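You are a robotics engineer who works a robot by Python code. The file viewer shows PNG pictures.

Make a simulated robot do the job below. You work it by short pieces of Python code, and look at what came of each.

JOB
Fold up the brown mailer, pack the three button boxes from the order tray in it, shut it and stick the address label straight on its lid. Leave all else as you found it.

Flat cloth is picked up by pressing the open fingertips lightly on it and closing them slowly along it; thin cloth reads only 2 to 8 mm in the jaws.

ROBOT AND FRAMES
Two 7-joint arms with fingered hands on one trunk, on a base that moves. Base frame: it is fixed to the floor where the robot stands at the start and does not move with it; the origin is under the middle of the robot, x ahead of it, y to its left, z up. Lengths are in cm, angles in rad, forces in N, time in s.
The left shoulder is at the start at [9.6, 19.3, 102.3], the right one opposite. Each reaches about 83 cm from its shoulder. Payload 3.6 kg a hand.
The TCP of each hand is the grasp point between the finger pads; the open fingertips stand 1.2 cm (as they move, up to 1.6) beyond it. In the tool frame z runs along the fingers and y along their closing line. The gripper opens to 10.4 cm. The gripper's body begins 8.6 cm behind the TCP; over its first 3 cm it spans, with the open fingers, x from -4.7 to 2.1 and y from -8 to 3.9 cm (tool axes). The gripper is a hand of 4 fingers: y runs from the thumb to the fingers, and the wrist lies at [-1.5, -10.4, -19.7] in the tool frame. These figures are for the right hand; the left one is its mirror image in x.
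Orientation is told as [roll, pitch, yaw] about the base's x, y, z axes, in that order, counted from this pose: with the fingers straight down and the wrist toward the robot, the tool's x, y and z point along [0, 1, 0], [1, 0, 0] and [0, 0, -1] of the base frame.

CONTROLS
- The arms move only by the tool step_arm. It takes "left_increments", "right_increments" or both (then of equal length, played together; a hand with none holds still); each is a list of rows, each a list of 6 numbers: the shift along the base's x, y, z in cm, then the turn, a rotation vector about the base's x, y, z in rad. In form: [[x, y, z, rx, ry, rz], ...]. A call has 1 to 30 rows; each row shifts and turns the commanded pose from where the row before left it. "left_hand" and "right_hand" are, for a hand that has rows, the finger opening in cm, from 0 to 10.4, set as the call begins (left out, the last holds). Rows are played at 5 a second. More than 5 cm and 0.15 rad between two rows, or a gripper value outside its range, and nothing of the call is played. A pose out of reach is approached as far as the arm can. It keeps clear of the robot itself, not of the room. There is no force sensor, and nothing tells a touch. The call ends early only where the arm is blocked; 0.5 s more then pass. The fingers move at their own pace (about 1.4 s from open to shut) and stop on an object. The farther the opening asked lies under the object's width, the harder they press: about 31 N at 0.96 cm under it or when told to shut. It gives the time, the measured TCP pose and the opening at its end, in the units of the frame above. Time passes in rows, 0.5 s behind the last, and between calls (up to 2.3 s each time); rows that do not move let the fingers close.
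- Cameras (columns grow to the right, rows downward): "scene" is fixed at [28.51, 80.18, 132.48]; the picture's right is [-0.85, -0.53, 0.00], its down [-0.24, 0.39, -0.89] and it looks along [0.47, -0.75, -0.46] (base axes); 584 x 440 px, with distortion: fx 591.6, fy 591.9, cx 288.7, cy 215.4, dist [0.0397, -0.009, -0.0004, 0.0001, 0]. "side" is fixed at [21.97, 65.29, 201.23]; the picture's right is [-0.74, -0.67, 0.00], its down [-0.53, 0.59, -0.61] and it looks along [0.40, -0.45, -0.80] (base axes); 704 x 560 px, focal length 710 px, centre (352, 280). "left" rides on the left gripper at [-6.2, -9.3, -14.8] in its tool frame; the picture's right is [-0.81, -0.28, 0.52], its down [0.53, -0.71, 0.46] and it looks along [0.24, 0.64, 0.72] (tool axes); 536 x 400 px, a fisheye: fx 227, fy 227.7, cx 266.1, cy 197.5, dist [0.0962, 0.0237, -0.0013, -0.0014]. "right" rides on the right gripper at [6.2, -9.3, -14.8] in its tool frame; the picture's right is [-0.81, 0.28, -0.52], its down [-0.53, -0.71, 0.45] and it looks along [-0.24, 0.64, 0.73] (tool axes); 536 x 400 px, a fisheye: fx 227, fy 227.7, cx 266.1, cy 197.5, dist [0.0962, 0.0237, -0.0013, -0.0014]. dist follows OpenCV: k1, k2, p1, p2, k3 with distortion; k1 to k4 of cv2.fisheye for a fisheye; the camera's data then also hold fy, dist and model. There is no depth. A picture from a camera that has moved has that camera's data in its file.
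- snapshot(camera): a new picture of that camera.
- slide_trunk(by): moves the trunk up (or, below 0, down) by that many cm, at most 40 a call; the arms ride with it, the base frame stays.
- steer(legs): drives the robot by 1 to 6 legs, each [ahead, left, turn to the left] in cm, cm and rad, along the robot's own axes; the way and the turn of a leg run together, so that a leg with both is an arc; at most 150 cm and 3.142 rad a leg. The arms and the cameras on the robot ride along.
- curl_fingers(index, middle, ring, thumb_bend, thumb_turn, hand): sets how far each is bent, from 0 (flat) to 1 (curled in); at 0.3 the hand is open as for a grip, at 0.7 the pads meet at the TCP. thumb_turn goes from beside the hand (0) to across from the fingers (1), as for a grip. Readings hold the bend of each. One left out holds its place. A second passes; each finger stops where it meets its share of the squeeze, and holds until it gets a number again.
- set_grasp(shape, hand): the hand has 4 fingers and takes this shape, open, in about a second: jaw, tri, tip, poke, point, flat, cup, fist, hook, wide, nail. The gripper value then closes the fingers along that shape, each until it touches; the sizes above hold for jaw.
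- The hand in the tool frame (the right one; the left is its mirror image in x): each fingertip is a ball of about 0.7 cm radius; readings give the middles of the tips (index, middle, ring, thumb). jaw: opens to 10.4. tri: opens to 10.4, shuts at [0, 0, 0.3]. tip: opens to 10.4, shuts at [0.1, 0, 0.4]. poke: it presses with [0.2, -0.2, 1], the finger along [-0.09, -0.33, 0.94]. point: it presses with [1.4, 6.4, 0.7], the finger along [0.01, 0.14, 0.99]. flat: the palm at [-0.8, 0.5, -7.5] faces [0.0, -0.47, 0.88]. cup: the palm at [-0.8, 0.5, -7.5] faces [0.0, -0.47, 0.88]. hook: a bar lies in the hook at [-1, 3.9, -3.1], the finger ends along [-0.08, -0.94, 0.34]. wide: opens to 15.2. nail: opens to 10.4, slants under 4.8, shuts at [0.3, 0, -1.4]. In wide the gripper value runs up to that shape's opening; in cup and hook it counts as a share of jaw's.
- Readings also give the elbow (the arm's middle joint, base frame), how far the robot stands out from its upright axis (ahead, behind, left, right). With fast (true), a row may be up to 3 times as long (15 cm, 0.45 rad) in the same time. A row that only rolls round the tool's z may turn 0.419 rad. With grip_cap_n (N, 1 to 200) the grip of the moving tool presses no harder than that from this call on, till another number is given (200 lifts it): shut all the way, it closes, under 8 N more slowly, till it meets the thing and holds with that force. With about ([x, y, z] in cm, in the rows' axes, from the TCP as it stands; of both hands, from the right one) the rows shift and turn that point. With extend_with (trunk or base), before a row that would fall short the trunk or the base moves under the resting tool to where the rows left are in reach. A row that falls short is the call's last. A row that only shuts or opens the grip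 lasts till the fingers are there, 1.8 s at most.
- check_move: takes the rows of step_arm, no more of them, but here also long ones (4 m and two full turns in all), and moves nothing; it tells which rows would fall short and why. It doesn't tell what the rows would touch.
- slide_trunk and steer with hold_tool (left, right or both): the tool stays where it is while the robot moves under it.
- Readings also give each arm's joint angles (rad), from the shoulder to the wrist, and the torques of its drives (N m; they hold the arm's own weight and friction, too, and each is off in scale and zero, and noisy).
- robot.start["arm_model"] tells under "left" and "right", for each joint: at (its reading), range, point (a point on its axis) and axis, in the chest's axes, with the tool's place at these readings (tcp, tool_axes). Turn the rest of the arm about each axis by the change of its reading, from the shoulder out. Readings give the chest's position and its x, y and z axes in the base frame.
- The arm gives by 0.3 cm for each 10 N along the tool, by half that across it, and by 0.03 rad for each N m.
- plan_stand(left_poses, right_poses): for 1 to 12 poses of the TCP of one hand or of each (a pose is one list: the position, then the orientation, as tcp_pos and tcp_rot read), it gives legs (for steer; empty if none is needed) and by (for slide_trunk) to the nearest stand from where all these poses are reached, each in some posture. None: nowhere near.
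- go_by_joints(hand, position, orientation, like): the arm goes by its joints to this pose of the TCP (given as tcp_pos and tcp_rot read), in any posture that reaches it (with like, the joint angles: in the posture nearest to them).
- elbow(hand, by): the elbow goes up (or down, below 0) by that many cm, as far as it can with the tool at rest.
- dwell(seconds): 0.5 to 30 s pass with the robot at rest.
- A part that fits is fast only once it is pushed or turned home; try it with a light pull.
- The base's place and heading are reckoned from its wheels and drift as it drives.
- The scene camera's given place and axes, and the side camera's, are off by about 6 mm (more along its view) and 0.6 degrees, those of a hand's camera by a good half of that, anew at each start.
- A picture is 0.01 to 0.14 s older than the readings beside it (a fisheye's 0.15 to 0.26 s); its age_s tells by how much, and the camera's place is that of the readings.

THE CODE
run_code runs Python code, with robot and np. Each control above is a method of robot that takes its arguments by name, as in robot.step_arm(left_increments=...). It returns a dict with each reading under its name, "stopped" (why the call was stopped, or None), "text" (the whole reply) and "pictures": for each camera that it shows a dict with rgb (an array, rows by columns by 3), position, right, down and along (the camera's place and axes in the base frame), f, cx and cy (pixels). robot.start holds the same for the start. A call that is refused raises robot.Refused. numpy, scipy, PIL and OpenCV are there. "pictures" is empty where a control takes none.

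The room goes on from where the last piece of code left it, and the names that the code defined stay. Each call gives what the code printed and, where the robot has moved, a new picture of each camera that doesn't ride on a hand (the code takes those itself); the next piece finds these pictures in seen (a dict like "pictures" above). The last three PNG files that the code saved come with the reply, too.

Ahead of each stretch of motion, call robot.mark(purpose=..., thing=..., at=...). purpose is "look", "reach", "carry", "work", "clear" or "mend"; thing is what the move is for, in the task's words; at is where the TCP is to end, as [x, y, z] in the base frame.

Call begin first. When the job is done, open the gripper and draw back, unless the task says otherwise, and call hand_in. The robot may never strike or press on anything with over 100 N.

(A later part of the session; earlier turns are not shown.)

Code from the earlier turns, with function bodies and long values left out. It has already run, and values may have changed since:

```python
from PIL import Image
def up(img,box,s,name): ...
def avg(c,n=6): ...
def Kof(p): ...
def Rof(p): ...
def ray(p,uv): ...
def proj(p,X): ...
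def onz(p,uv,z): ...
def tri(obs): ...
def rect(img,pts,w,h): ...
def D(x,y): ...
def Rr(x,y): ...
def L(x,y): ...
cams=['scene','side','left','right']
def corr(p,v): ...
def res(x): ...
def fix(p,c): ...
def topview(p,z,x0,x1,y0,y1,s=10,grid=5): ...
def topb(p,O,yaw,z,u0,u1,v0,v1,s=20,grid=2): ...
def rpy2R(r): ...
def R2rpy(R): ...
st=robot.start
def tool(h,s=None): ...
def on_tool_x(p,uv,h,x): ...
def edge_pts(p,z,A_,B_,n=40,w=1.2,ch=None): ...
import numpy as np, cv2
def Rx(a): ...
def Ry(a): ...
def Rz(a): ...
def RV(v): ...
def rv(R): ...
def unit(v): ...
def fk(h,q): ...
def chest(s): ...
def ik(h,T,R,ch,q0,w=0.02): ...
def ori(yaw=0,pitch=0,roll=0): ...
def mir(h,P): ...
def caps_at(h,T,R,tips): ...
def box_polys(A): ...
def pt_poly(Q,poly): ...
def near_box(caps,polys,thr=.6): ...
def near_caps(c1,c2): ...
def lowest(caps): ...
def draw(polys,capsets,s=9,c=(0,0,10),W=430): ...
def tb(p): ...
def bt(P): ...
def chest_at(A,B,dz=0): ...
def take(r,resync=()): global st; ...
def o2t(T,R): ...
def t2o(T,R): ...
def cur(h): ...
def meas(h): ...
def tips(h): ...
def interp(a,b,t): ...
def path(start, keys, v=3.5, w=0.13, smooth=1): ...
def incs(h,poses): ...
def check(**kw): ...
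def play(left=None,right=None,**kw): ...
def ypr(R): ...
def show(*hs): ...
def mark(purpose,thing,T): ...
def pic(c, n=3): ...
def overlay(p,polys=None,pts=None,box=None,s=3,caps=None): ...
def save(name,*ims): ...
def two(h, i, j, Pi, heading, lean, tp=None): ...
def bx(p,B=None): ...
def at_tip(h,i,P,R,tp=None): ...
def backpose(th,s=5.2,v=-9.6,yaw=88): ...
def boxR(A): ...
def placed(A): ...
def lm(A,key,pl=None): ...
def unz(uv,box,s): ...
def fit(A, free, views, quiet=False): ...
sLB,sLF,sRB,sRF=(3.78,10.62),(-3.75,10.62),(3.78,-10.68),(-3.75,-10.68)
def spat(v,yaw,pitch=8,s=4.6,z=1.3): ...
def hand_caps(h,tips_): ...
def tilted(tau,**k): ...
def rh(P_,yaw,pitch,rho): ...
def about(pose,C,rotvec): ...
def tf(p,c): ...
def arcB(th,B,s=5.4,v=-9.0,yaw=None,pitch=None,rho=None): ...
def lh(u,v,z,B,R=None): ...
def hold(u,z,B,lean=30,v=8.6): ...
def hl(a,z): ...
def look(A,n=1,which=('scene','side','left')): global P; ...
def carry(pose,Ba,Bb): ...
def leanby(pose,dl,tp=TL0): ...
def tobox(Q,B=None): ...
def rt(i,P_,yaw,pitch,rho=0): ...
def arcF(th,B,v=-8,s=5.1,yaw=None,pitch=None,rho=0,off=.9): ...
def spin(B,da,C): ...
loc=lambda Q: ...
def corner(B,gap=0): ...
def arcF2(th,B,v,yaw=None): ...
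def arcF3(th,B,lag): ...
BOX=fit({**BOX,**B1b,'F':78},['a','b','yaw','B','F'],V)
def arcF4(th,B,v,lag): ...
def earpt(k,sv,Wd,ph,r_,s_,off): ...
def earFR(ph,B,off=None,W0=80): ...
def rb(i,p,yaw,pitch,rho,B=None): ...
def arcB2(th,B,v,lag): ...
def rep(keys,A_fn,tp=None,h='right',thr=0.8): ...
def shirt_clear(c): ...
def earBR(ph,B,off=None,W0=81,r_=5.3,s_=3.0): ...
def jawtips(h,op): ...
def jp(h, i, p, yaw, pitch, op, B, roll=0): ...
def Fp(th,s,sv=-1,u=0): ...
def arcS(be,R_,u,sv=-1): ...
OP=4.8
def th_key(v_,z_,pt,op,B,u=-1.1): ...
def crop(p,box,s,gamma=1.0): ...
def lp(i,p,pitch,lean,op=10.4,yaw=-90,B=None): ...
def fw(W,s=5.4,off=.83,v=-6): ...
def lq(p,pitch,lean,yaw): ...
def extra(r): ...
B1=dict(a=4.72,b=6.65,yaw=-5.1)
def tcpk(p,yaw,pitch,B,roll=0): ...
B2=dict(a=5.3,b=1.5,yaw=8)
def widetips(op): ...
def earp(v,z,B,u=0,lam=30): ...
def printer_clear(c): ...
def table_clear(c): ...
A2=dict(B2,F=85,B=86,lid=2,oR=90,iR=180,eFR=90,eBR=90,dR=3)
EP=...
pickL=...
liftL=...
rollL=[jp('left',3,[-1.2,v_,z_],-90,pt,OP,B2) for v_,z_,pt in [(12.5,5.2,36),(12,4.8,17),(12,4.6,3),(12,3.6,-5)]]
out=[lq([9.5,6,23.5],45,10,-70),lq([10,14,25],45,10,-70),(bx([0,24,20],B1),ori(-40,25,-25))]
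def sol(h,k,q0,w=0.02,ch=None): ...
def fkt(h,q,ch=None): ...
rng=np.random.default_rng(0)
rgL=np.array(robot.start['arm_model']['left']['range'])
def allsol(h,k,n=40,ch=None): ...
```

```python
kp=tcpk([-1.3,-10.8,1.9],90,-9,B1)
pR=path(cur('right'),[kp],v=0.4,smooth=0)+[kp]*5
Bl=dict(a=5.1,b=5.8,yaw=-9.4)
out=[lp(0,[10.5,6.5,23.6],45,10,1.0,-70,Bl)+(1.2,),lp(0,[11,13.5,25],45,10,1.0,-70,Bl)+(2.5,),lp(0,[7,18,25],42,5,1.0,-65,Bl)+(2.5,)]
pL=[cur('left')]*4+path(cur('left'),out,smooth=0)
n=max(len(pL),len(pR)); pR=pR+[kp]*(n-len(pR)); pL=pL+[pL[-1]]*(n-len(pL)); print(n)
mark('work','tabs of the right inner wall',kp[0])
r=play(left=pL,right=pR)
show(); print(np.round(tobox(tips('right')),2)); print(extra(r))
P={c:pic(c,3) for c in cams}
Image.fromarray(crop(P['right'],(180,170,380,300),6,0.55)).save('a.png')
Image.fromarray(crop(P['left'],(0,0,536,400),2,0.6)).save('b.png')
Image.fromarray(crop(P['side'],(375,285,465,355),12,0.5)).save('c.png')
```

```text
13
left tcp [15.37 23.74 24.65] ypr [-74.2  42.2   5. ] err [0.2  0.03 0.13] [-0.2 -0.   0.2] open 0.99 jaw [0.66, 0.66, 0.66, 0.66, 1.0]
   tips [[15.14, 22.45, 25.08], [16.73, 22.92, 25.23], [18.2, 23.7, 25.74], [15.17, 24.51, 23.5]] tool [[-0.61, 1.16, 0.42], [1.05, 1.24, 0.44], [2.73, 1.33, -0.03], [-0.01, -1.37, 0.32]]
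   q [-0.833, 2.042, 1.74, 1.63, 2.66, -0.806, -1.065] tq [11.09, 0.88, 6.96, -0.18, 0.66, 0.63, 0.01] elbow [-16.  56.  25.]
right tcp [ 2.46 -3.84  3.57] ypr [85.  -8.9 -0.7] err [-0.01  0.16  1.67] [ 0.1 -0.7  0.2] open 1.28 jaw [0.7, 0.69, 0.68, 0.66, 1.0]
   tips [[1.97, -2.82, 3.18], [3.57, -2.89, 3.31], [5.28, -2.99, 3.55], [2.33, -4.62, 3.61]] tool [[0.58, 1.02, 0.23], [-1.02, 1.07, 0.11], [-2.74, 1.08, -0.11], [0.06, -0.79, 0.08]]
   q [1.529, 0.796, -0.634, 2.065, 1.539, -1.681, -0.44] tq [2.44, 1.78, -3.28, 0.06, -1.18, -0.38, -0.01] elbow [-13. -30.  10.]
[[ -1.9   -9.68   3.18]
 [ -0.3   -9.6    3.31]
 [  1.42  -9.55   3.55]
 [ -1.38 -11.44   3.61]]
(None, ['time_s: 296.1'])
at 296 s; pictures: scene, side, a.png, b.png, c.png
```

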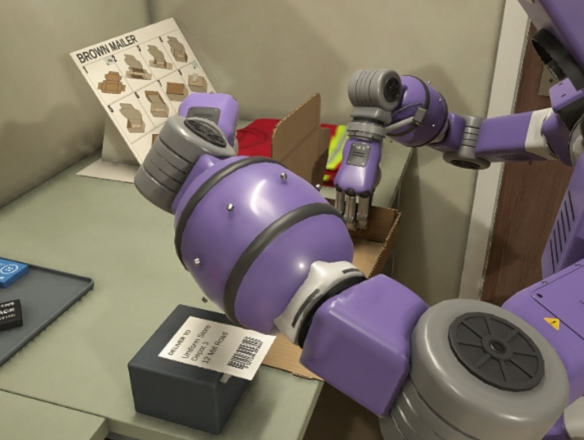

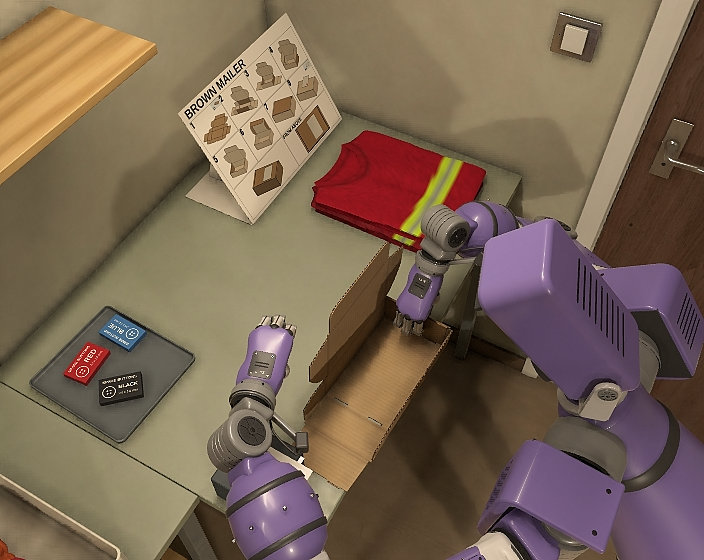

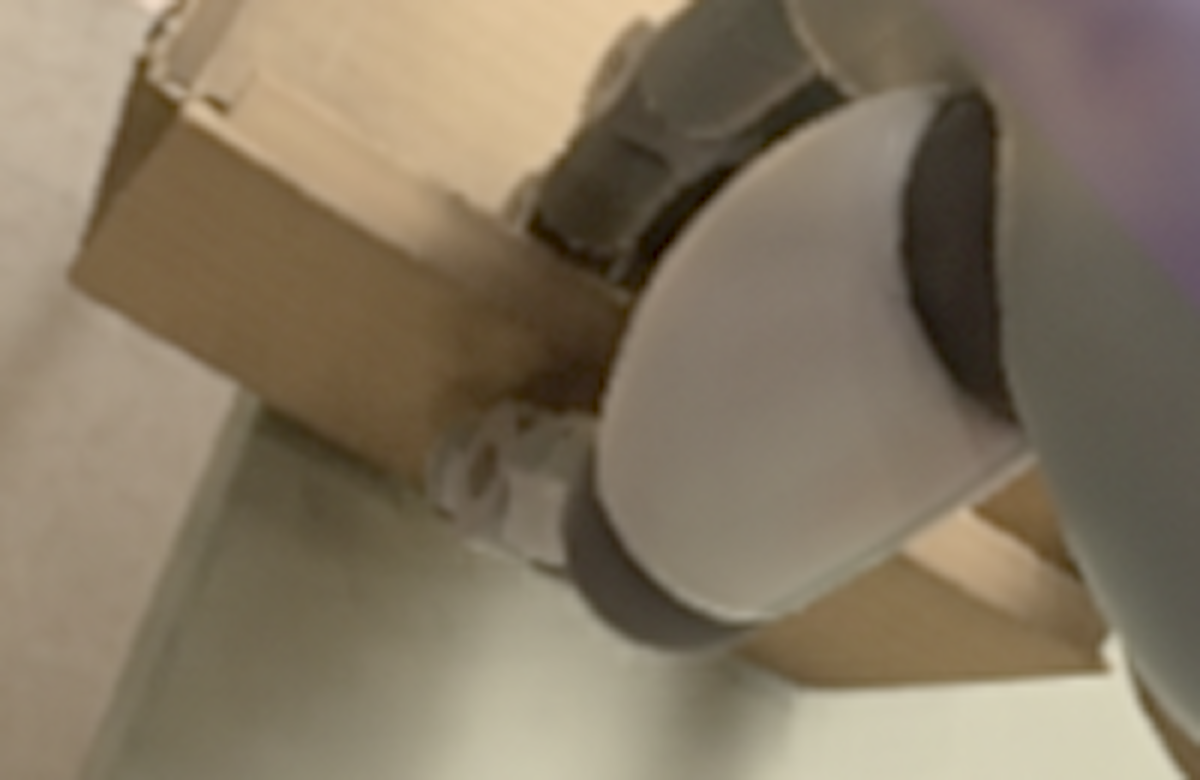

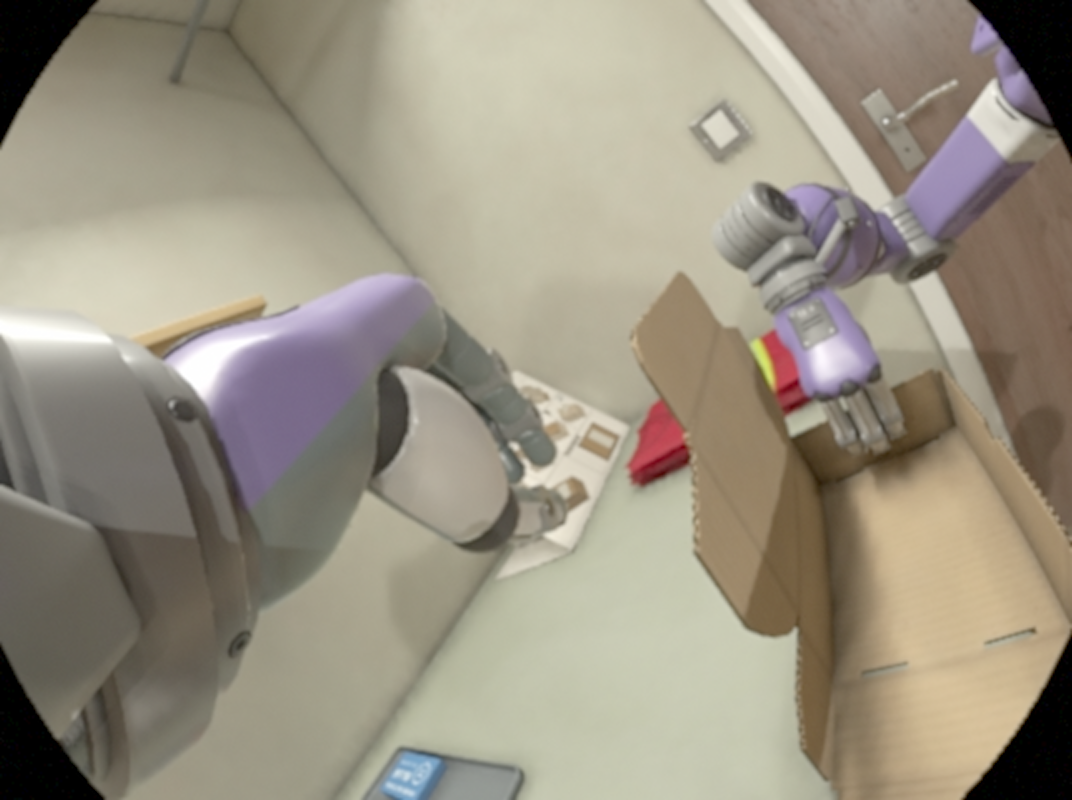

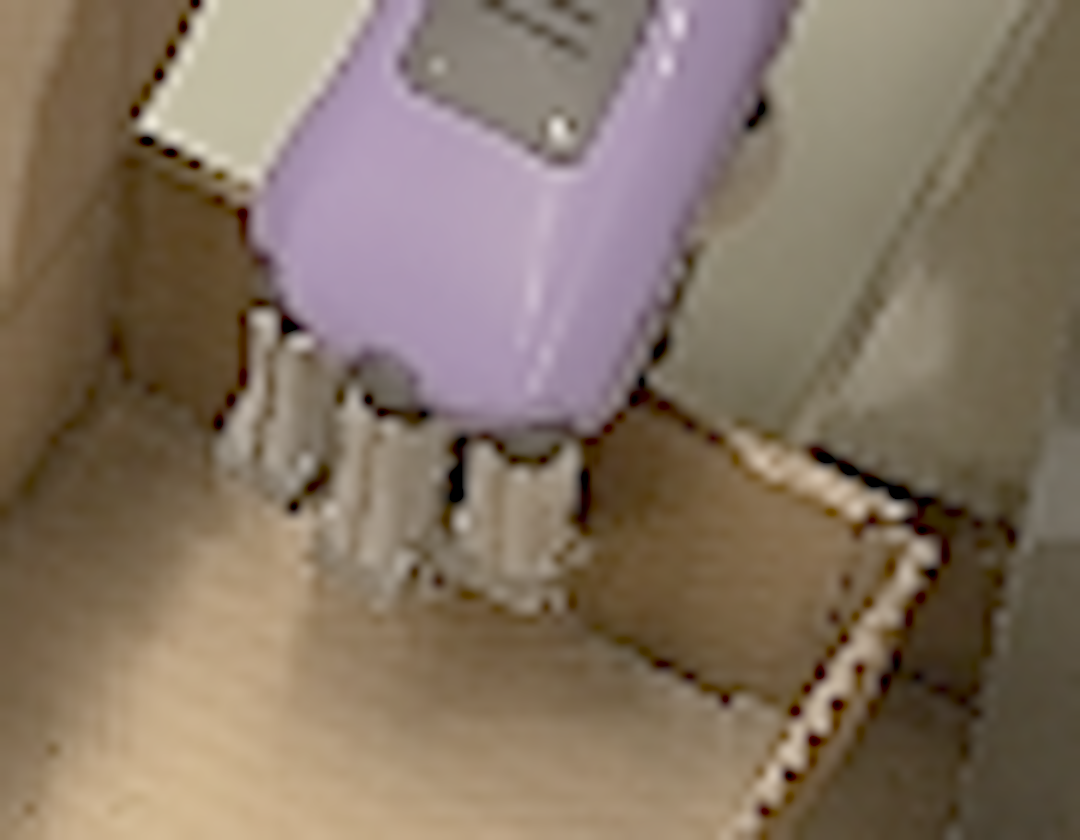

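```python
V=[(P['left'],(0,0),2,[(sLF,(1010,637)),(sLB,(885,669)),(('F',1),(945,372)),(('eBL',4),(828,778)),(('eBL',3),(806,748))]),
   (P['right'],(180,170),6,[(('base',0),(70,275)),(('base',1),(805,688)),(('F',1),(150,57))]),
   (P['side'],(0,0),1,[(sLF,(375.5,420)),(sLB,(340,401))])]
BOX.update(iR=180)
A=fit(BOX,['a','b','yaw','F','B'],V); B1={k:A[k] for k in('a','b','yaw')}; BOX.update(A)
Tm,Rm=meas('right'); pin=tobox(Tm,B1); print(pin)
def pinch_at(B,z=3.45,pitch=-8): return tcpk([pin[0],pin[1],z],90,pitch,B)
Bs=[{k:B1[k]+(B2[k]-B1[k])*t for k in B1} for t in (0,.33,.66,1)]
ks=[pinch_at(Bs[0])+(0.7,)]+[pinch_at(b)+(1.2,) for b in Bs[1:]]
pR=path(cur('right'),ks,w=0.05,smooth=0); print(len(pR)); check(right=pR)
mark('carry','mailer',ks[-1][0])
r=play(right=pR)
show('right')
look(dict(BOX,**B2),which=('side','scene','left'))
```

```text
{'a': 4.53, 'b': 7.18, 'yaw': -4.0, 'F': 83.06, 'B': 91.66} res cm [0.1 0.1 1.  0.3 0.2 0.1 0.2 0.2 0.4 0.1]
[ -1.29919064 -11.13395625   3.57210377]
9
right every row is in reach
right fingertips at the last pose, as now bent (base frame): [[67.9, -7.8, 83.5], [69.4, -7.1, 83.5], [71.0, -6.5, 83.8], [69.1, -9.2, 83.9]]
right tcp [ 5.59 -9.61  3.7 ] ypr [98.1 -8.4 -0.1] err [0.03 0.1  0.25] [-0.4 -0.2  0.1] open 1.19 jaw [0.67, 0.68, 0.7, 0.67, 1.0]
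   tips [[4.68, -8.41, 3.3], [6.54, -8.38, 3.23], [8.15, -8.4, 3.66], [5.34, -10.27, 3.77]] tool [[0.73, 1.36, 0.2], [-1.11, 1.14, 0.31], [-2.71, 0.83, -0.07], [0.34, -0.62, 0.02]]
   q [1.578, 0.841, -0.625, 1.822, 1.672, -1.775, -0.866] tq [11.77, 2.64, 4.06, 2.75, 0.33, 0.34, 0.02] elbow [-13. -31.  11.]
at 299 s; pictures: scene, side, a.png, b.png, c.png
```

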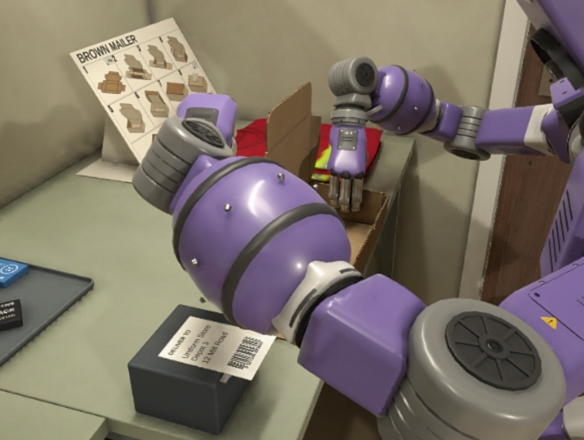

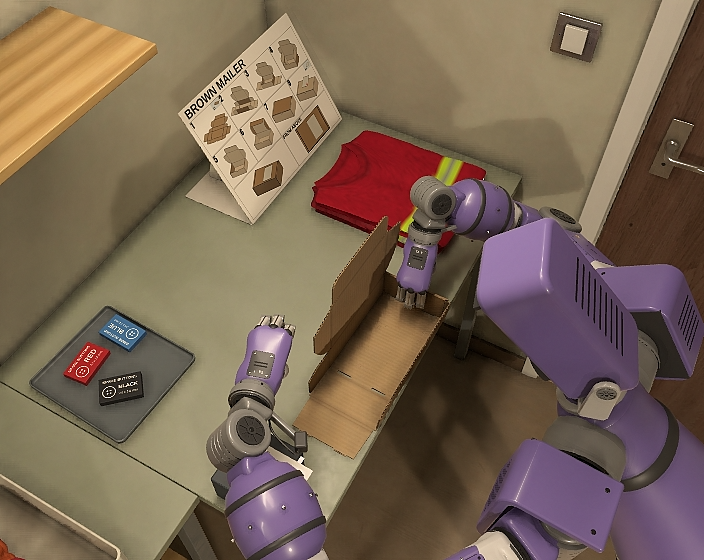

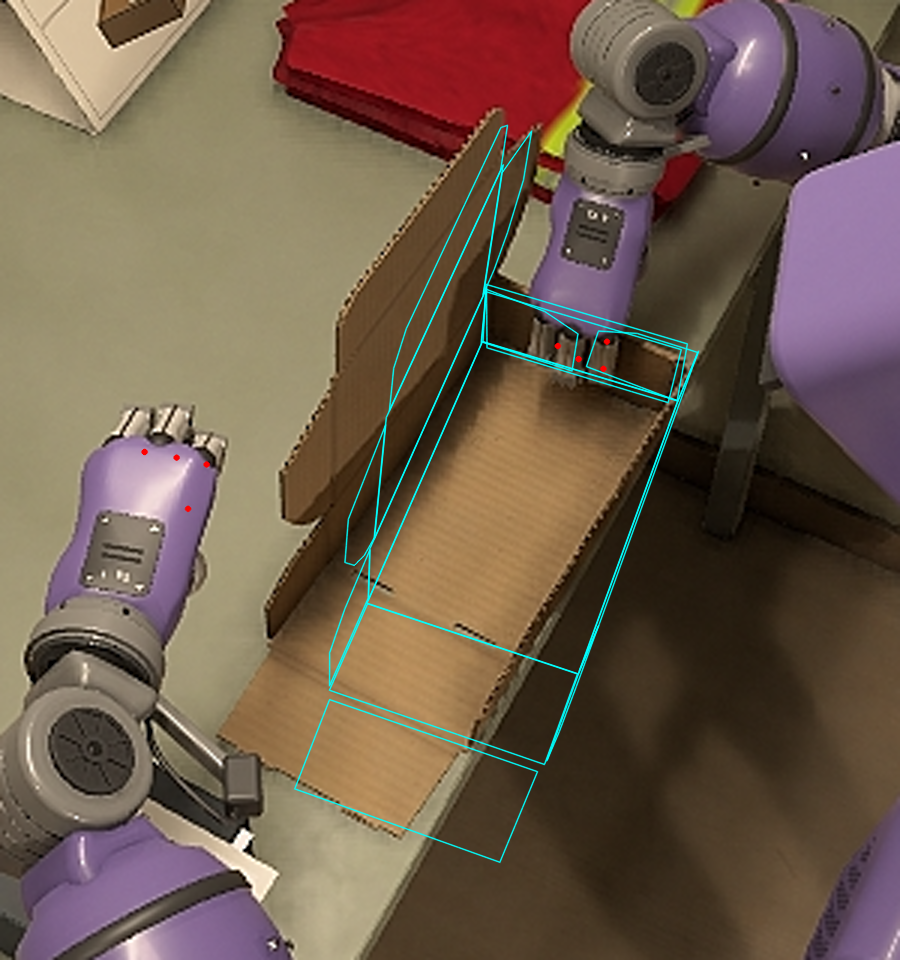

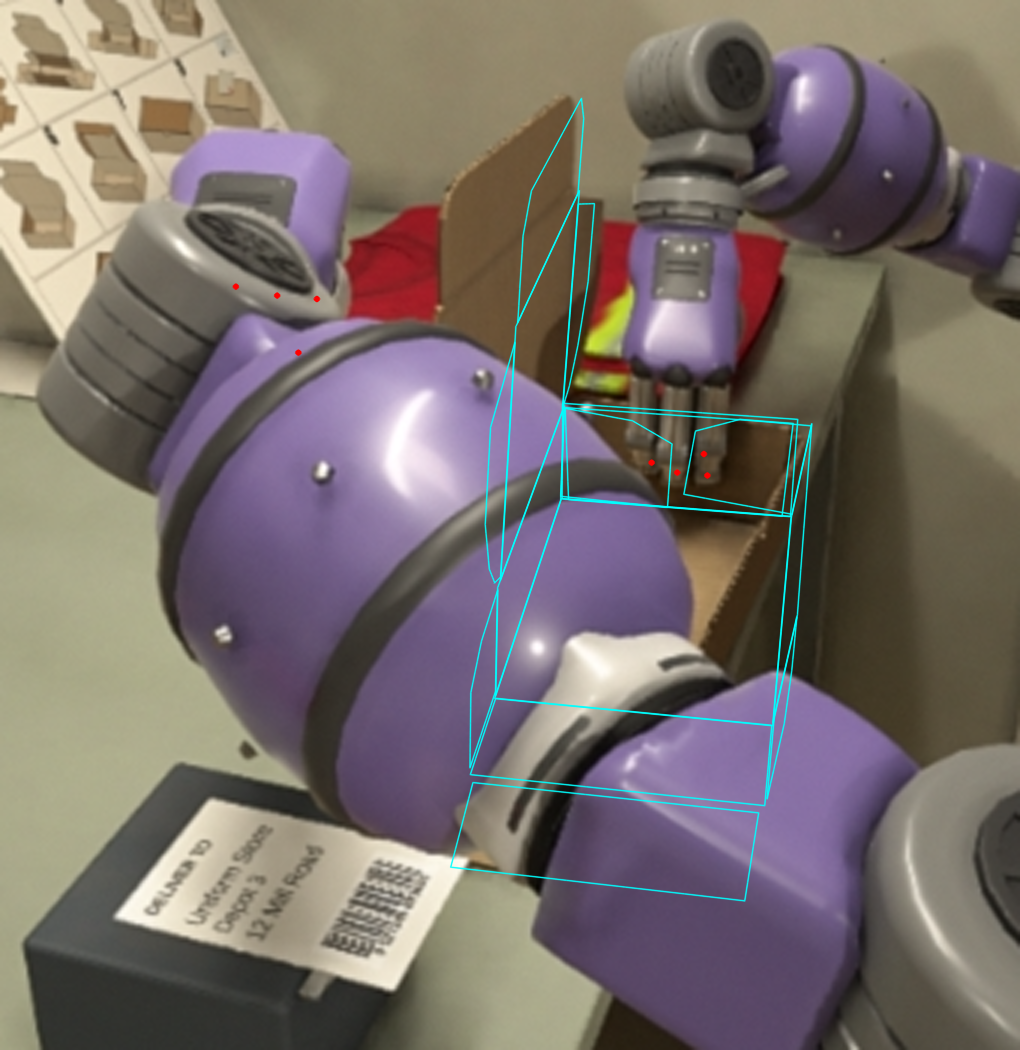

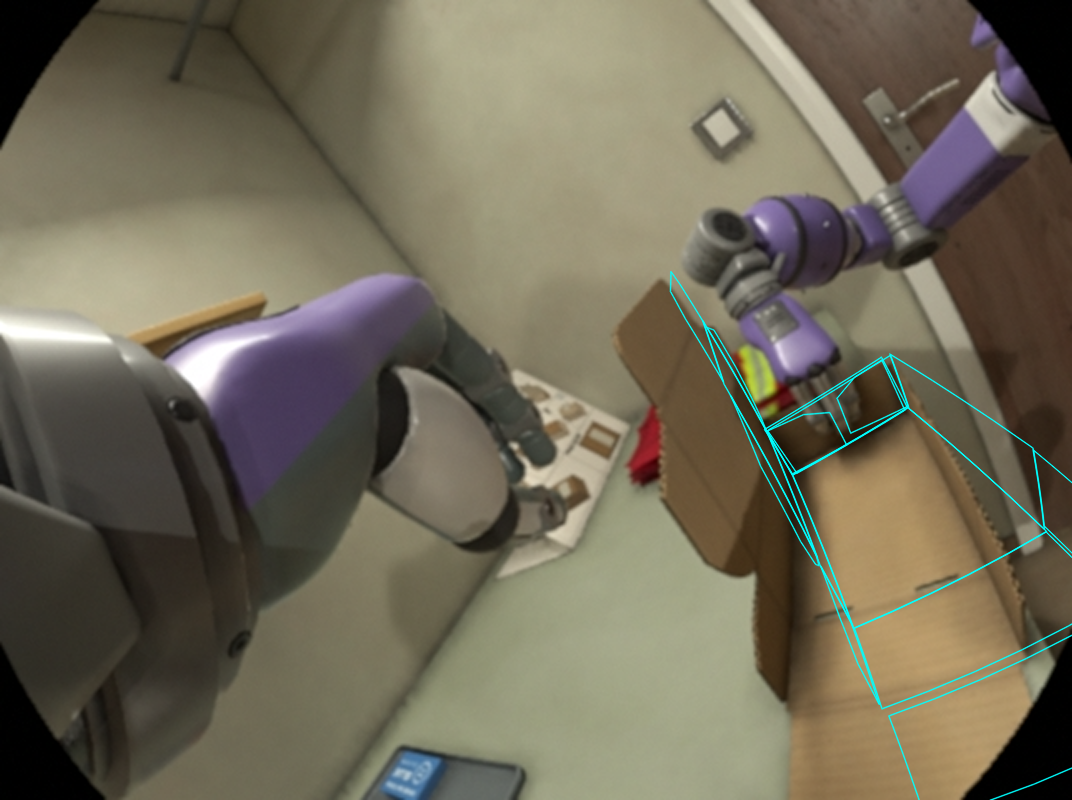

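```python
k=tcpk([pin[0],pin[1],3.6],93,0,B2)
mark('carry','mailer',k[0])
r=play(right=path(cur('right'),[k],v=0.3,w=0.035,smooth=0))
show('right')
look(dict(BOX,**B2),which=('side','scene','left'))
```

```text
right tcp [ 5.33 -9.88  3.83] ypr [101.   -0.4  -0.3] err [-0.23 -0.17  0.23] [-0.3 -0.4 -0. ] open 1.11 jaw [0.67, 0.68, 0.7, 0.67, 1.0]
   tips [[4.64, -8.71, 3.5], [6.08, -8.59, 3.48], [7.83, -8.5, 3.92], [5.35, -10.42, 3.84]] tool [[0.46, 1.28, 0.32], [-0.98, 1.12, 0.35], [-2.72, 0.88, -0.08], [0.09, -0.54, 0.0]]
   q [1.524, 0.853, -0.56, 1.763, 1.78, -1.752, -0.977] tq [11.71, 3.35, 4.28, 3.17, 0.63, 0.52, 0.02] elbow [-14. -32.  11.]
at 301 s; pictures: scene, side, a.png, b.png, c.png
```

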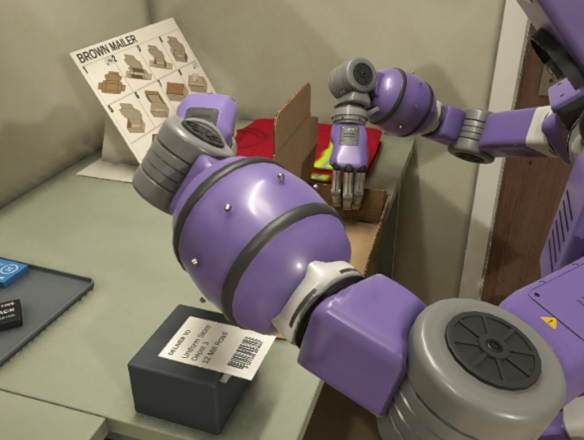

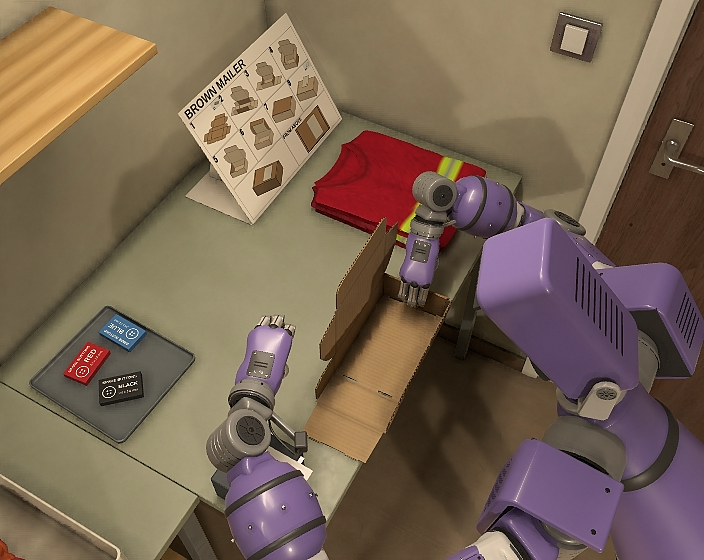

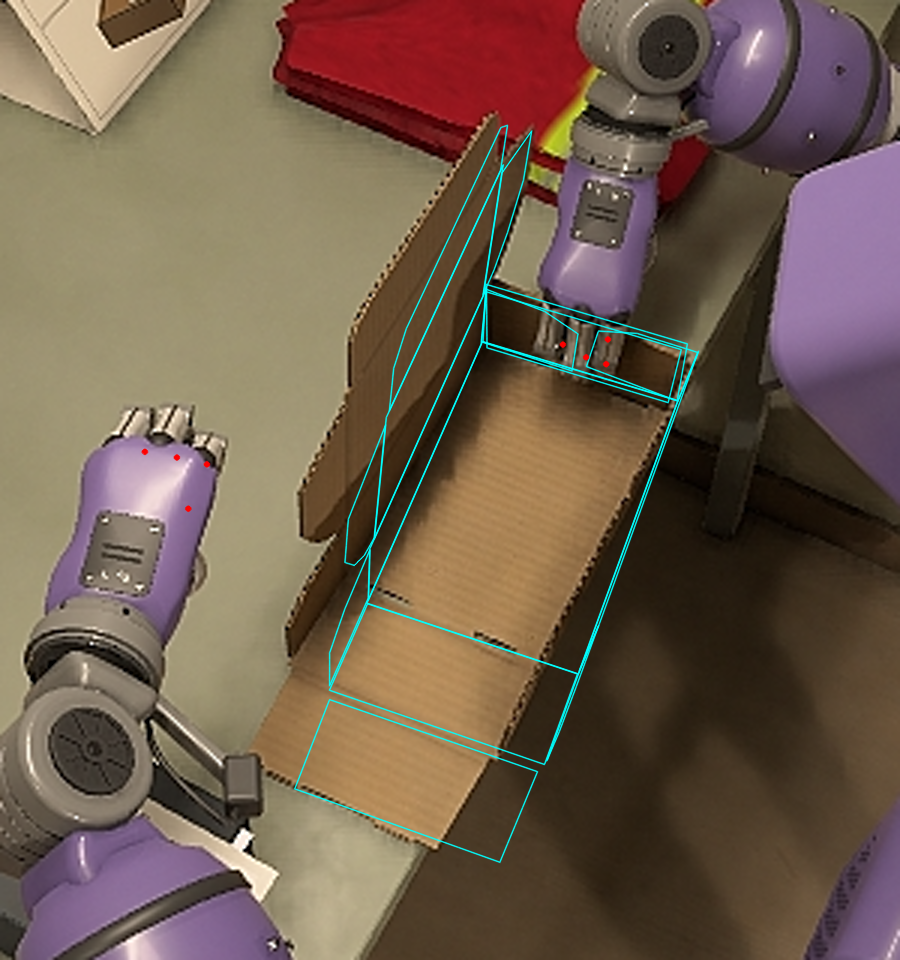

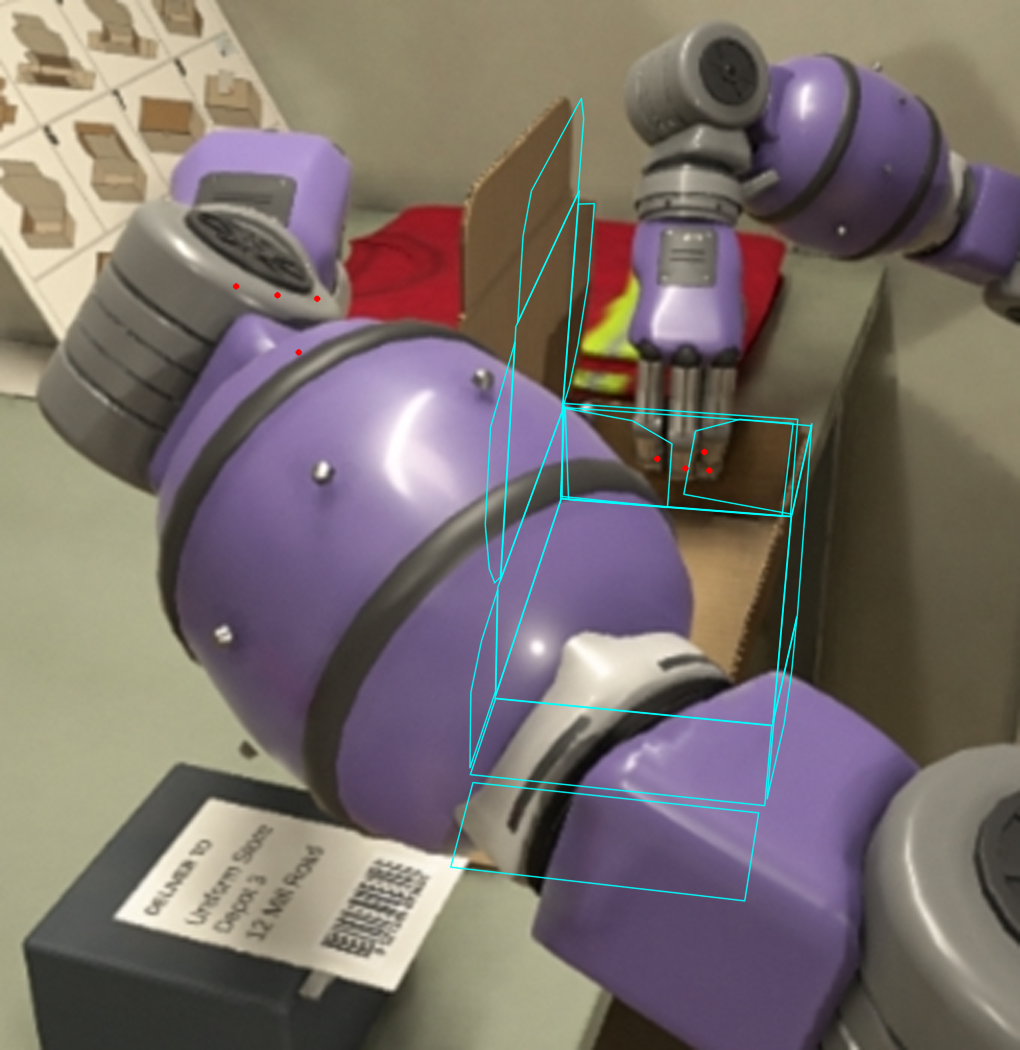

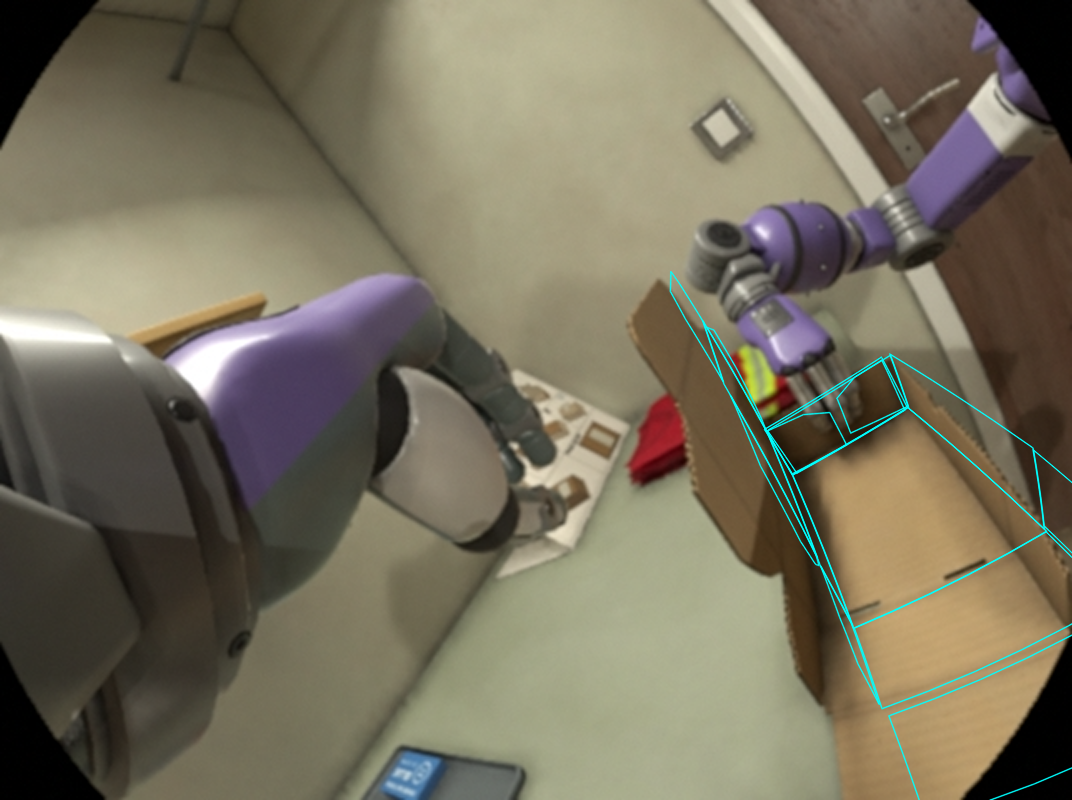

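```python
A2=dict(B2,F=84,B=91,lid=0,oR=90,iR=180,eFR=90,eBR=90,dR=3)
qn=np.array(st['left_joint angles'])
def simj(h,qa,qb,tp,A,n=10):
    for t in np.linspace(0,1,n+1):
        T,R,pts=fkt(h,qa+(qb-qa)*t); c=caps_at(h,T,R,tp)
        print(round(t,1),np.round(T,1),'elbow',np.round(pts[3]),'wrist',np.round(pts[5]),printer_clear(c),table_clear(c),near_box(c,placed(A),2.0))
kA=earp(22,8.5,B2,lam=35)
for seed in [(0.5,1.1,0,2.45,0.98,-0.66,1.4),(0.5,1.2,-0.1,2.45,2.0,-0.5,0.4)]:
    q=sol('left',kA,seed,0.01)[0]; print(np.round(q,2)); simj('left',qn,q,widetips(15.2),A2)
```

```text
[ 0.8   1.52 -0.33  2.48  0.96 -0.46  1.69]
0.0 [15.6 23.7 24.7] elbow [-16.  56.  25.] wrist [10. 44. 32.] (12.0, 'thumb2') 19.3 {}
0.1 [14.6 25.4 21.3] elbow [-17.  57.  27.] wrist [ 8. 44. 32.] (9.8, 'thumb2') 17.2 {}
0.2 [13.6 27.7 18.3] elbow [-19.  57.  28.] wrist [ 6. 44. 32.] (7.9, 'thumb2') 15.3 {}
0.3 [12.6 30.1 15.7] elbow [-21.  58.  28.] wrist [ 4. 44. 31.] (6.2, 'thumb2') 13.6 {}
0.4 [11.4 32.1 13.5] elbow [-23.  59.  29.] wrist [ 2. 45. 29.] (4.5, 'thumb2') 11.9 {}
0.5 [10.2 33.2 11.5] elbow [-25.  60.  28.] wrist [-0. 45. 27.] (3.5, 'thumb2') 10.3 {}
0.6 [ 8.9 33.4  9.8] elbow [-27.  60.  27.] wrist [-2. 45. 25.] (3.4, 'ring2') 8.9 {}
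0.7 [ 7.6 32.4  8.6] elbow [-28.  60.  26.] wrist [-4. 44. 23.] (1.5, 'ring2') 7.8 {}
0.8 [ 6.2 30.3  7.8] elbow [-29.  61.  24.] wrist [-6. 43. 21.] (0.1, 'ring2') 7.5 {}
0.9 [ 4.6 27.3  7.7] elbow [-29.  61.  22.] wrist [-8. 41. 20.] (0.0, 'ring2') 6.5 {}
1.0 [ 2.6 23.5  8.4] elbow [-29.  61.  21.] wrist [-10.  39.  18.] (1.8, 'ring1') 6.2 {}
[ 0.79  1.52 -0.32  2.48  0.97 -0.46  1.69]
0.0 [15.6 23.7 24.7] elbow [-16.  56.  25.] wrist [10. 44. 32.] (12.0, 'thumb2') 19.3 {}
0.1 [14.6 25.4 21.3] elbow [-17.  57.  27.] wrist [ 8. 44. 32.] (9.8, 'thumb2') 17.2 {}
0.2 [13.6 27.7 18.3] elbow [-19.  57.  28.] wrist [ 6. 44. 32.] (7.9, 'thumb2') 15.3 {}
0.3 [12.6 30.1 15.7] elbow [-21.  58.  28.] wrist [ 4. 44. 31.] (6.2, 'thumb2') 13.6 {}
0.4 [11.4 32.  13.5] elbow [-23.  59.  28.] wrist [ 2. 45. 29.] (4.5, 'thumb2') 11.9 {}
0.5 [10.2 33.2 11.5] elbow [-25.  60.  28.] wrist [-0. 45. 27.] (3.5, 'thumb2') 10.3 {}
0.6 [ 8.9 33.4  9.8] elbow [-27.  60.  27.] wrist [-2. 45. 25.] (3.4, 'ring2') 8.9 {}
0.7 [ 7.6 32.4  8.6] elbow [-28.  60.  26.] wrist [-4. 44. 23.] (1.5, 'ring2') 7.8 {}
0.8 [ 6.2 30.3  7.8] elbow [-29.  61.  24.] wrist [-6. 43. 21.] (0.1, 'ring2') 7.5 {}
0.9 [ 4.6 27.2  7.7] elbow [-29.  61.  22.] wrist [-8. 41. 20.] (0.0, 'ring2') 6.5 {}
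1.0 [ 2.6 23.5  8.4] elbow [-29.  61.  21.] wrist [-10.  39.  18.] (1.8, 'ring1') 6.2 {}
at 301 s; pictures: none, as the robot has not moved
```

```python
for kA in [earp(22,17,B2,lam=38,u=1), earp(20,19,B2,lam=40,u=2)]:
    ss=[s for s in allsol('left',kA,30) if s[0][1]<1.55 and s[0][5]<0]
    for q,e in ss: print('   ',np.round(q,2).tolist(),np.round(e).tolist())
    q=sol('left',kA,(1.2,1.2,-0.7,2.45,1.0,-0.6,1.5),0.01)[0]; print(np.round(q,2)); simj('left',qn,q,widetips(15.2),A2)
```

```text
[1.08, 1.11, -0.03, 2.48, 1.3, -1.17, 1.47] [-24.0, 57.0, 12.0]
    [1.2, 0.34, 0.26, 2.48, 1.09, -1.95, 1.18] [-14.0, 40.0, -0.0]
    [1.2, 0.32, 0.26, 2.48, 1.08, -1.97, 1.17] [-14.0, 40.0, -1.0]
    [1.2, 0.31, 0.27, 2.48, 1.07, -1.98, 1.16] [-14.0, 40.0, -1.0]
    [1.81, 1.5, -0.93, 2.48, 1.33, -0.75, 1.61] [-27.0, 60.0, 23.0]
    [1.92, 1.5, -1.04, 2.48, 1.33, -0.74, 1.61] [-27.0, 60.0, 23.0]
[ 1.41  1.46 -0.5   2.48  1.33 -0.81  1.59]
0.0 [15.6 23.7 24.7] elbow [-16.  56.  25.] wrist [10. 44. 32.] (12.0, 'thumb2') 19.3 {}
0.1 [13.7 25.5 23.3] elbow [-18.  57.  27.] wrist [ 7. 44. 34.] (11.7, 'thumb2') 19.1 {}
0.2 [12.  27.9 22. ] elbow [-20.  58.  29.] wrist [ 5. 45. 35.] (11.5, 'thumb2') 18.9 {}
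0.3 [10.4 30.4 20.8] elbow [-23.  58.  30.] wrist [ 2. 45. 35.] (11.1, 'thumb2') 18.5 {}
0.4 [ 9.  32.4 19.6] elbow [-25.  59.  30.] wrist [-0. 46. 35.] (10.7, 'thumb2') 17.9 {}
0.5 [ 7.6 33.5 18.4] elbow [-28.  60.  29.] wrist [-2. 46. 34.] (10.7, 'thumb2') 17.1 {}
0.6 [ 6.6 33.5 17.4] elbow [-29.  60.  27.] wrist [-4. 46. 32.] (10.7, 'thumb2') 16.4 {}
0.7 [ 5.7 32.3 16.6] elbow [-30.  61.  25.] wrist [-6. 45. 31.] (9.3, 'ring2') 16.1 {}
0.8 [ 5.  30.1 16.2] elbow [-29.  61.  24.] wrist [-7. 43. 30.] (8.2, 'ring2') 15.6 {}
0.9 [ 4.3 27.1 16.4] elbow [-28.  61.  22.] wrist [-8. 41. 29.] (7.8, 'ring2') 15.1 {}
1.0 [ 3.2 23.4 17. ] elbow [-27.  60.  21.] wrist [-9. 38. 28.] (9.0, 'ring2') 15.0 {}
    [1.32, 0.84, -0.1, 2.44, 1.23, -1.5, 1.47] [-17.0, 52.0, 8.0]
    [1.72, 1.3, -0.7, 2.44, 1.32, -1.0, 1.63] [-22.0, 59.0, 20.0]
    [2.04, 1.37, -1.06, 2.44, 1.33, -0.9, 1.66] [-23.0, 59.0, 23.0]
    [2.74, 1.39, -1.81, 2.44, 1.34, -0.76, 1.71] [-25.0, 60.0, 26.0]
    [2.94, 1.37, -2.02, 2.44, 1.34, -0.72, 1.72] [-25.0, 59.0, 28.0]
[ 1.56  1.24 -0.51  2.44  1.31 -1.08  1.61]
0.0 [15.6 23.7 24.7] elbow [-16.  56.  25.] wrist [10. 44. 32.] (12.0, 'thumb2') 19.3 {}
0.1 [13.4 26.6 23.7] elbow [-18.  57.  27.] wrist [ 7. 45. 35.] (12.2, 'thumb2') 19.6 {}
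0.2 [11.4 30.1 22.7] elbow [-22.  58.  29.] wrist [ 4. 46. 36.] (12.2, 'thumb2') 19.6 {}
0.3 [ 9.5 33.1 21.6] elbow [-25.  59.  29.] wrist [ 1. 48. 36.] (11.9, 'thumb2') 19.3 {}
0.4 [ 7.7 35.3 20.3] elbow [-27.  60.  28.] wrist [-2. 49. 35.] (11.8, 'thumb2') 18.6 {}
0.5 [ 6.4 36.1 18.9] elbow [-29.  60.  26.] wrist [-4. 49. 34.] (11.8, 'thumb2') 17.8 {}
0.6 [ 5.6 35.5 17.7] elbow [-29.  61.  23.] wrist [-5. 48. 33.] (10.7, 'ring2') 17.2 {}
0.7 [ 5.3 33.4 17. ] elbow [-29.  61.  21.] wrist [-6. 46. 31.] (9.3, 'ring2') 16.7 {}
0.8 [ 5.3 30.2 17. ] elbow [-27.  60.  19.] wrist [-6. 44. 31.] (8.6, 'ring2') 16.0 {}
0.9 [ 5.1 26.1 17.7] elbow [-25.  59.  18.] wrist [-7. 40. 30.] (9.1, 'ring2') 16.2 {}
1.0 [ 4.5 21.6 19. ] elbow [-21.  58.  18.] wrist [-8. 36. 31.] (11.7, 'ring2') 17.1 {}
at 301 s; pictures: none, as the robot has not moved
```

```python
kA=earp(21,17.5,B2,lam=38,u=1.5)
q=sol('left',kA,(1.5,1.25,-0.5,2.45,1.3,-1.05,1.6),0.01)[0]; print(np.round(q,2))
def goj(h,k,q):
    To,Ro=t2o(k[0],k[1])
    r=robot.go_by_joints(hand=h,position=[float(x) for x in To],orientation=[float(x) for x in R2rpy(Ro)],like=[float(x) for x in q]); take(r,(h,)); return r
print(R2rpy(t2o(*meas('left'))[1]),st['left_tcp_rot'])
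mark('reach','left ears of the mailer',EP[1][0][0])
r=goj('left',kA,q); print(extra(r))
r=robot.set_grasp(shape='wide',hand='left'); take(r)
show('left')
kB=earp(20.5,6.0,B2,lam=32)
check(left=[kB]+[e[0] for e in EP[1:]]+[earp(17,5,B2)]+pickL+liftL+rollL)
```

```text
[ 1.42  1.35 -0.47  2.47  1.3  -0.92  1.6 ]
[ 0.087 -0.738 -1.067] [0.087, -0.738, -1.067]
(None, ['time_s: 306.2'])
left tcp [ 3.93 22.57 17.45] ypr [  7.9   0.3 -51.9] err [-0.01  0.01  0.  ] [ 0.  -0.1  0. ] open 14.62 wide [0.16, 0.17, 0.16, 0.0, 1.0]
   tips [[11.84, 24.2, 18.74], [11.74, 25.26, 17.27], [11.34, 26.41, 16.27], [-4.18, 22.52, 18.13]] tool [[-0.66, 8.07, -1.18], [1.15, 8.11, -1.11], [2.68, 7.87, -1.43], [0.09, -8.03, -1.28]]
   q [0.429, 1.855, 0.346, 2.464, 1.26, -0.466, 1.808] tq [6.7, 5.74, 5.72, -0.47, -0.28, 0.74, -0.05] elbow [-28.  59.  32.]
left left hand would fall short: row 7, 8, 9, 10, 11, 12, 13, 14, 15, 16 (row 7: joint 1, 7 at its end (1 is at the shoulder); short by 6.9 cm and 0.89 rad; another posture of the arm reaches the last pose; with extend_with the robot looks for a place from which the rows are in reach)
left fingertips at the last pose, as now bent (base frame): [[64.2, 2.3, 84.3], [65.8, 2.9, 84.3], [67.2, 3.7, 84.5], [59.0, 17.6, 85.7]]
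at 307 s; pictures: scene, side
```

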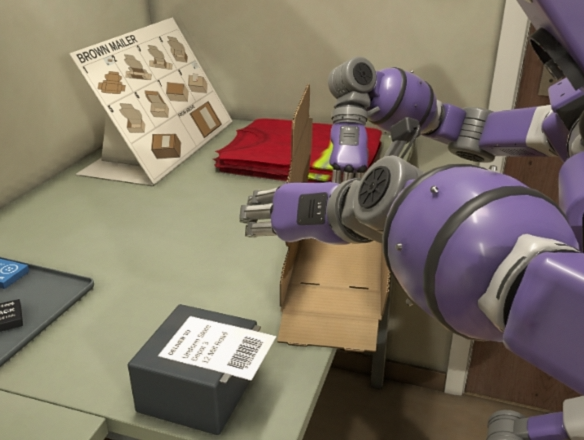

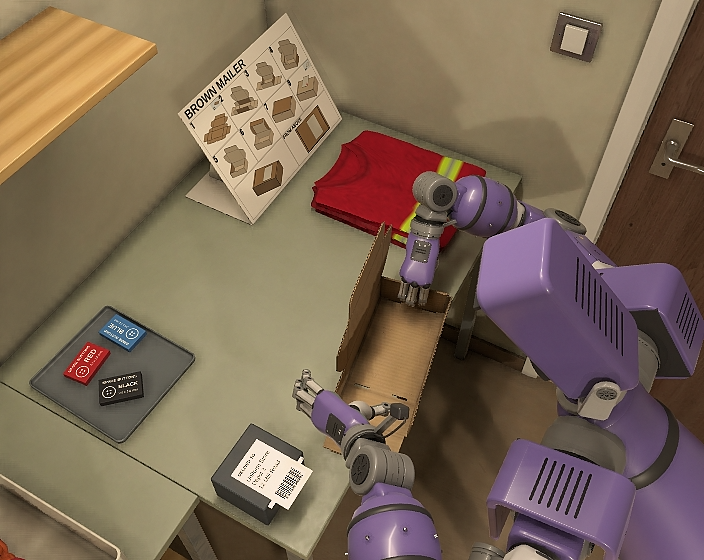

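```python
r=robot.elbow(hand='left',by=-18); take(r); print(extra(r))
show()
check(left=[kB]+[e[0] for e in EP[1:]]+[earp(17,5,B2)]+pickL+liftL+rollL)
look(A2,which=('side','scene','left'))
```

```text
(None, ['time_s: 309.7'])
left tcp [ 3.93 22.58 17.48] ypr [  8.    0.2 -51.9] err [-0.01  0.02  0.03] [-0.  -0.1  0.1] open 15.18 wide [0.14, 0.16, 0.13, 0.0, 1.0]
   tips [[11.86, 24.54, 18.92], [11.9, 25.4, 17.47], [11.72, 26.76, 16.45], [-4.59, 22.58, 18.47]] tool [[-0.59, 8.13, -1.52], [1.07, 8.29, -1.29], [2.72, 8.3, -1.74], [-0.07, -8.43, -1.57]]
   q [-0.958, 1.686, 1.866, 2.463, 1.319, -0.768, 1.655] tq [6.98, 0.65, 5.53, -0.46, -0.37, 0.92, -0.04] elbow [-26.  60.  23.]
right tcp [ 5.51 -9.68  3.8 ] ypr [101.1  -0.5  -0.2] err [-0.05  0.02  0.2 ] [-0.4 -0.3  0.1] open 0.87 jaw [0.68, 0.69, 0.7, 0.68, 1.0]
   tips [[4.48, -8.66, 3.57], [6.51, -8.45, 3.55], [8.14, -8.27, 3.8], [5.55, -10.39, 3.59]] tool [[0.82, 1.2, 0.22], [-1.22, 1.02, 0.25], [-2.85, 0.88, 0.0], [0.1, -0.7, 0.22]]
   q [1.543, 0.862, -0.572, 1.766, 1.794, -1.747, -0.97] tq [11.75, 3.01, 4.43, 2.6, 0.43, 0.48, -0.01] elbow [-14. -32.  11.]
left left hand would fall short: row 7, 8, 9, 10, 11, 12, 13, 14, 15, 16 (row 7: joint 1, 7 at its end (1 is at the shoulder); short by 6.9 cm and 0.89 rad; another posture of the arm reaches the last pose; with extend_with the robot looks for a place from which the rows are in reach)
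left fingertips at the last pose, as now bent (base frame): [[64.2, 2.2, 84.6], [65.8, 2.7, 84.4], [67.4, 3.3, 84.7], [58.8, 17.8, 86.0]]
at 310 s; pictures: scene, side, a.png, b.png, c.png
```

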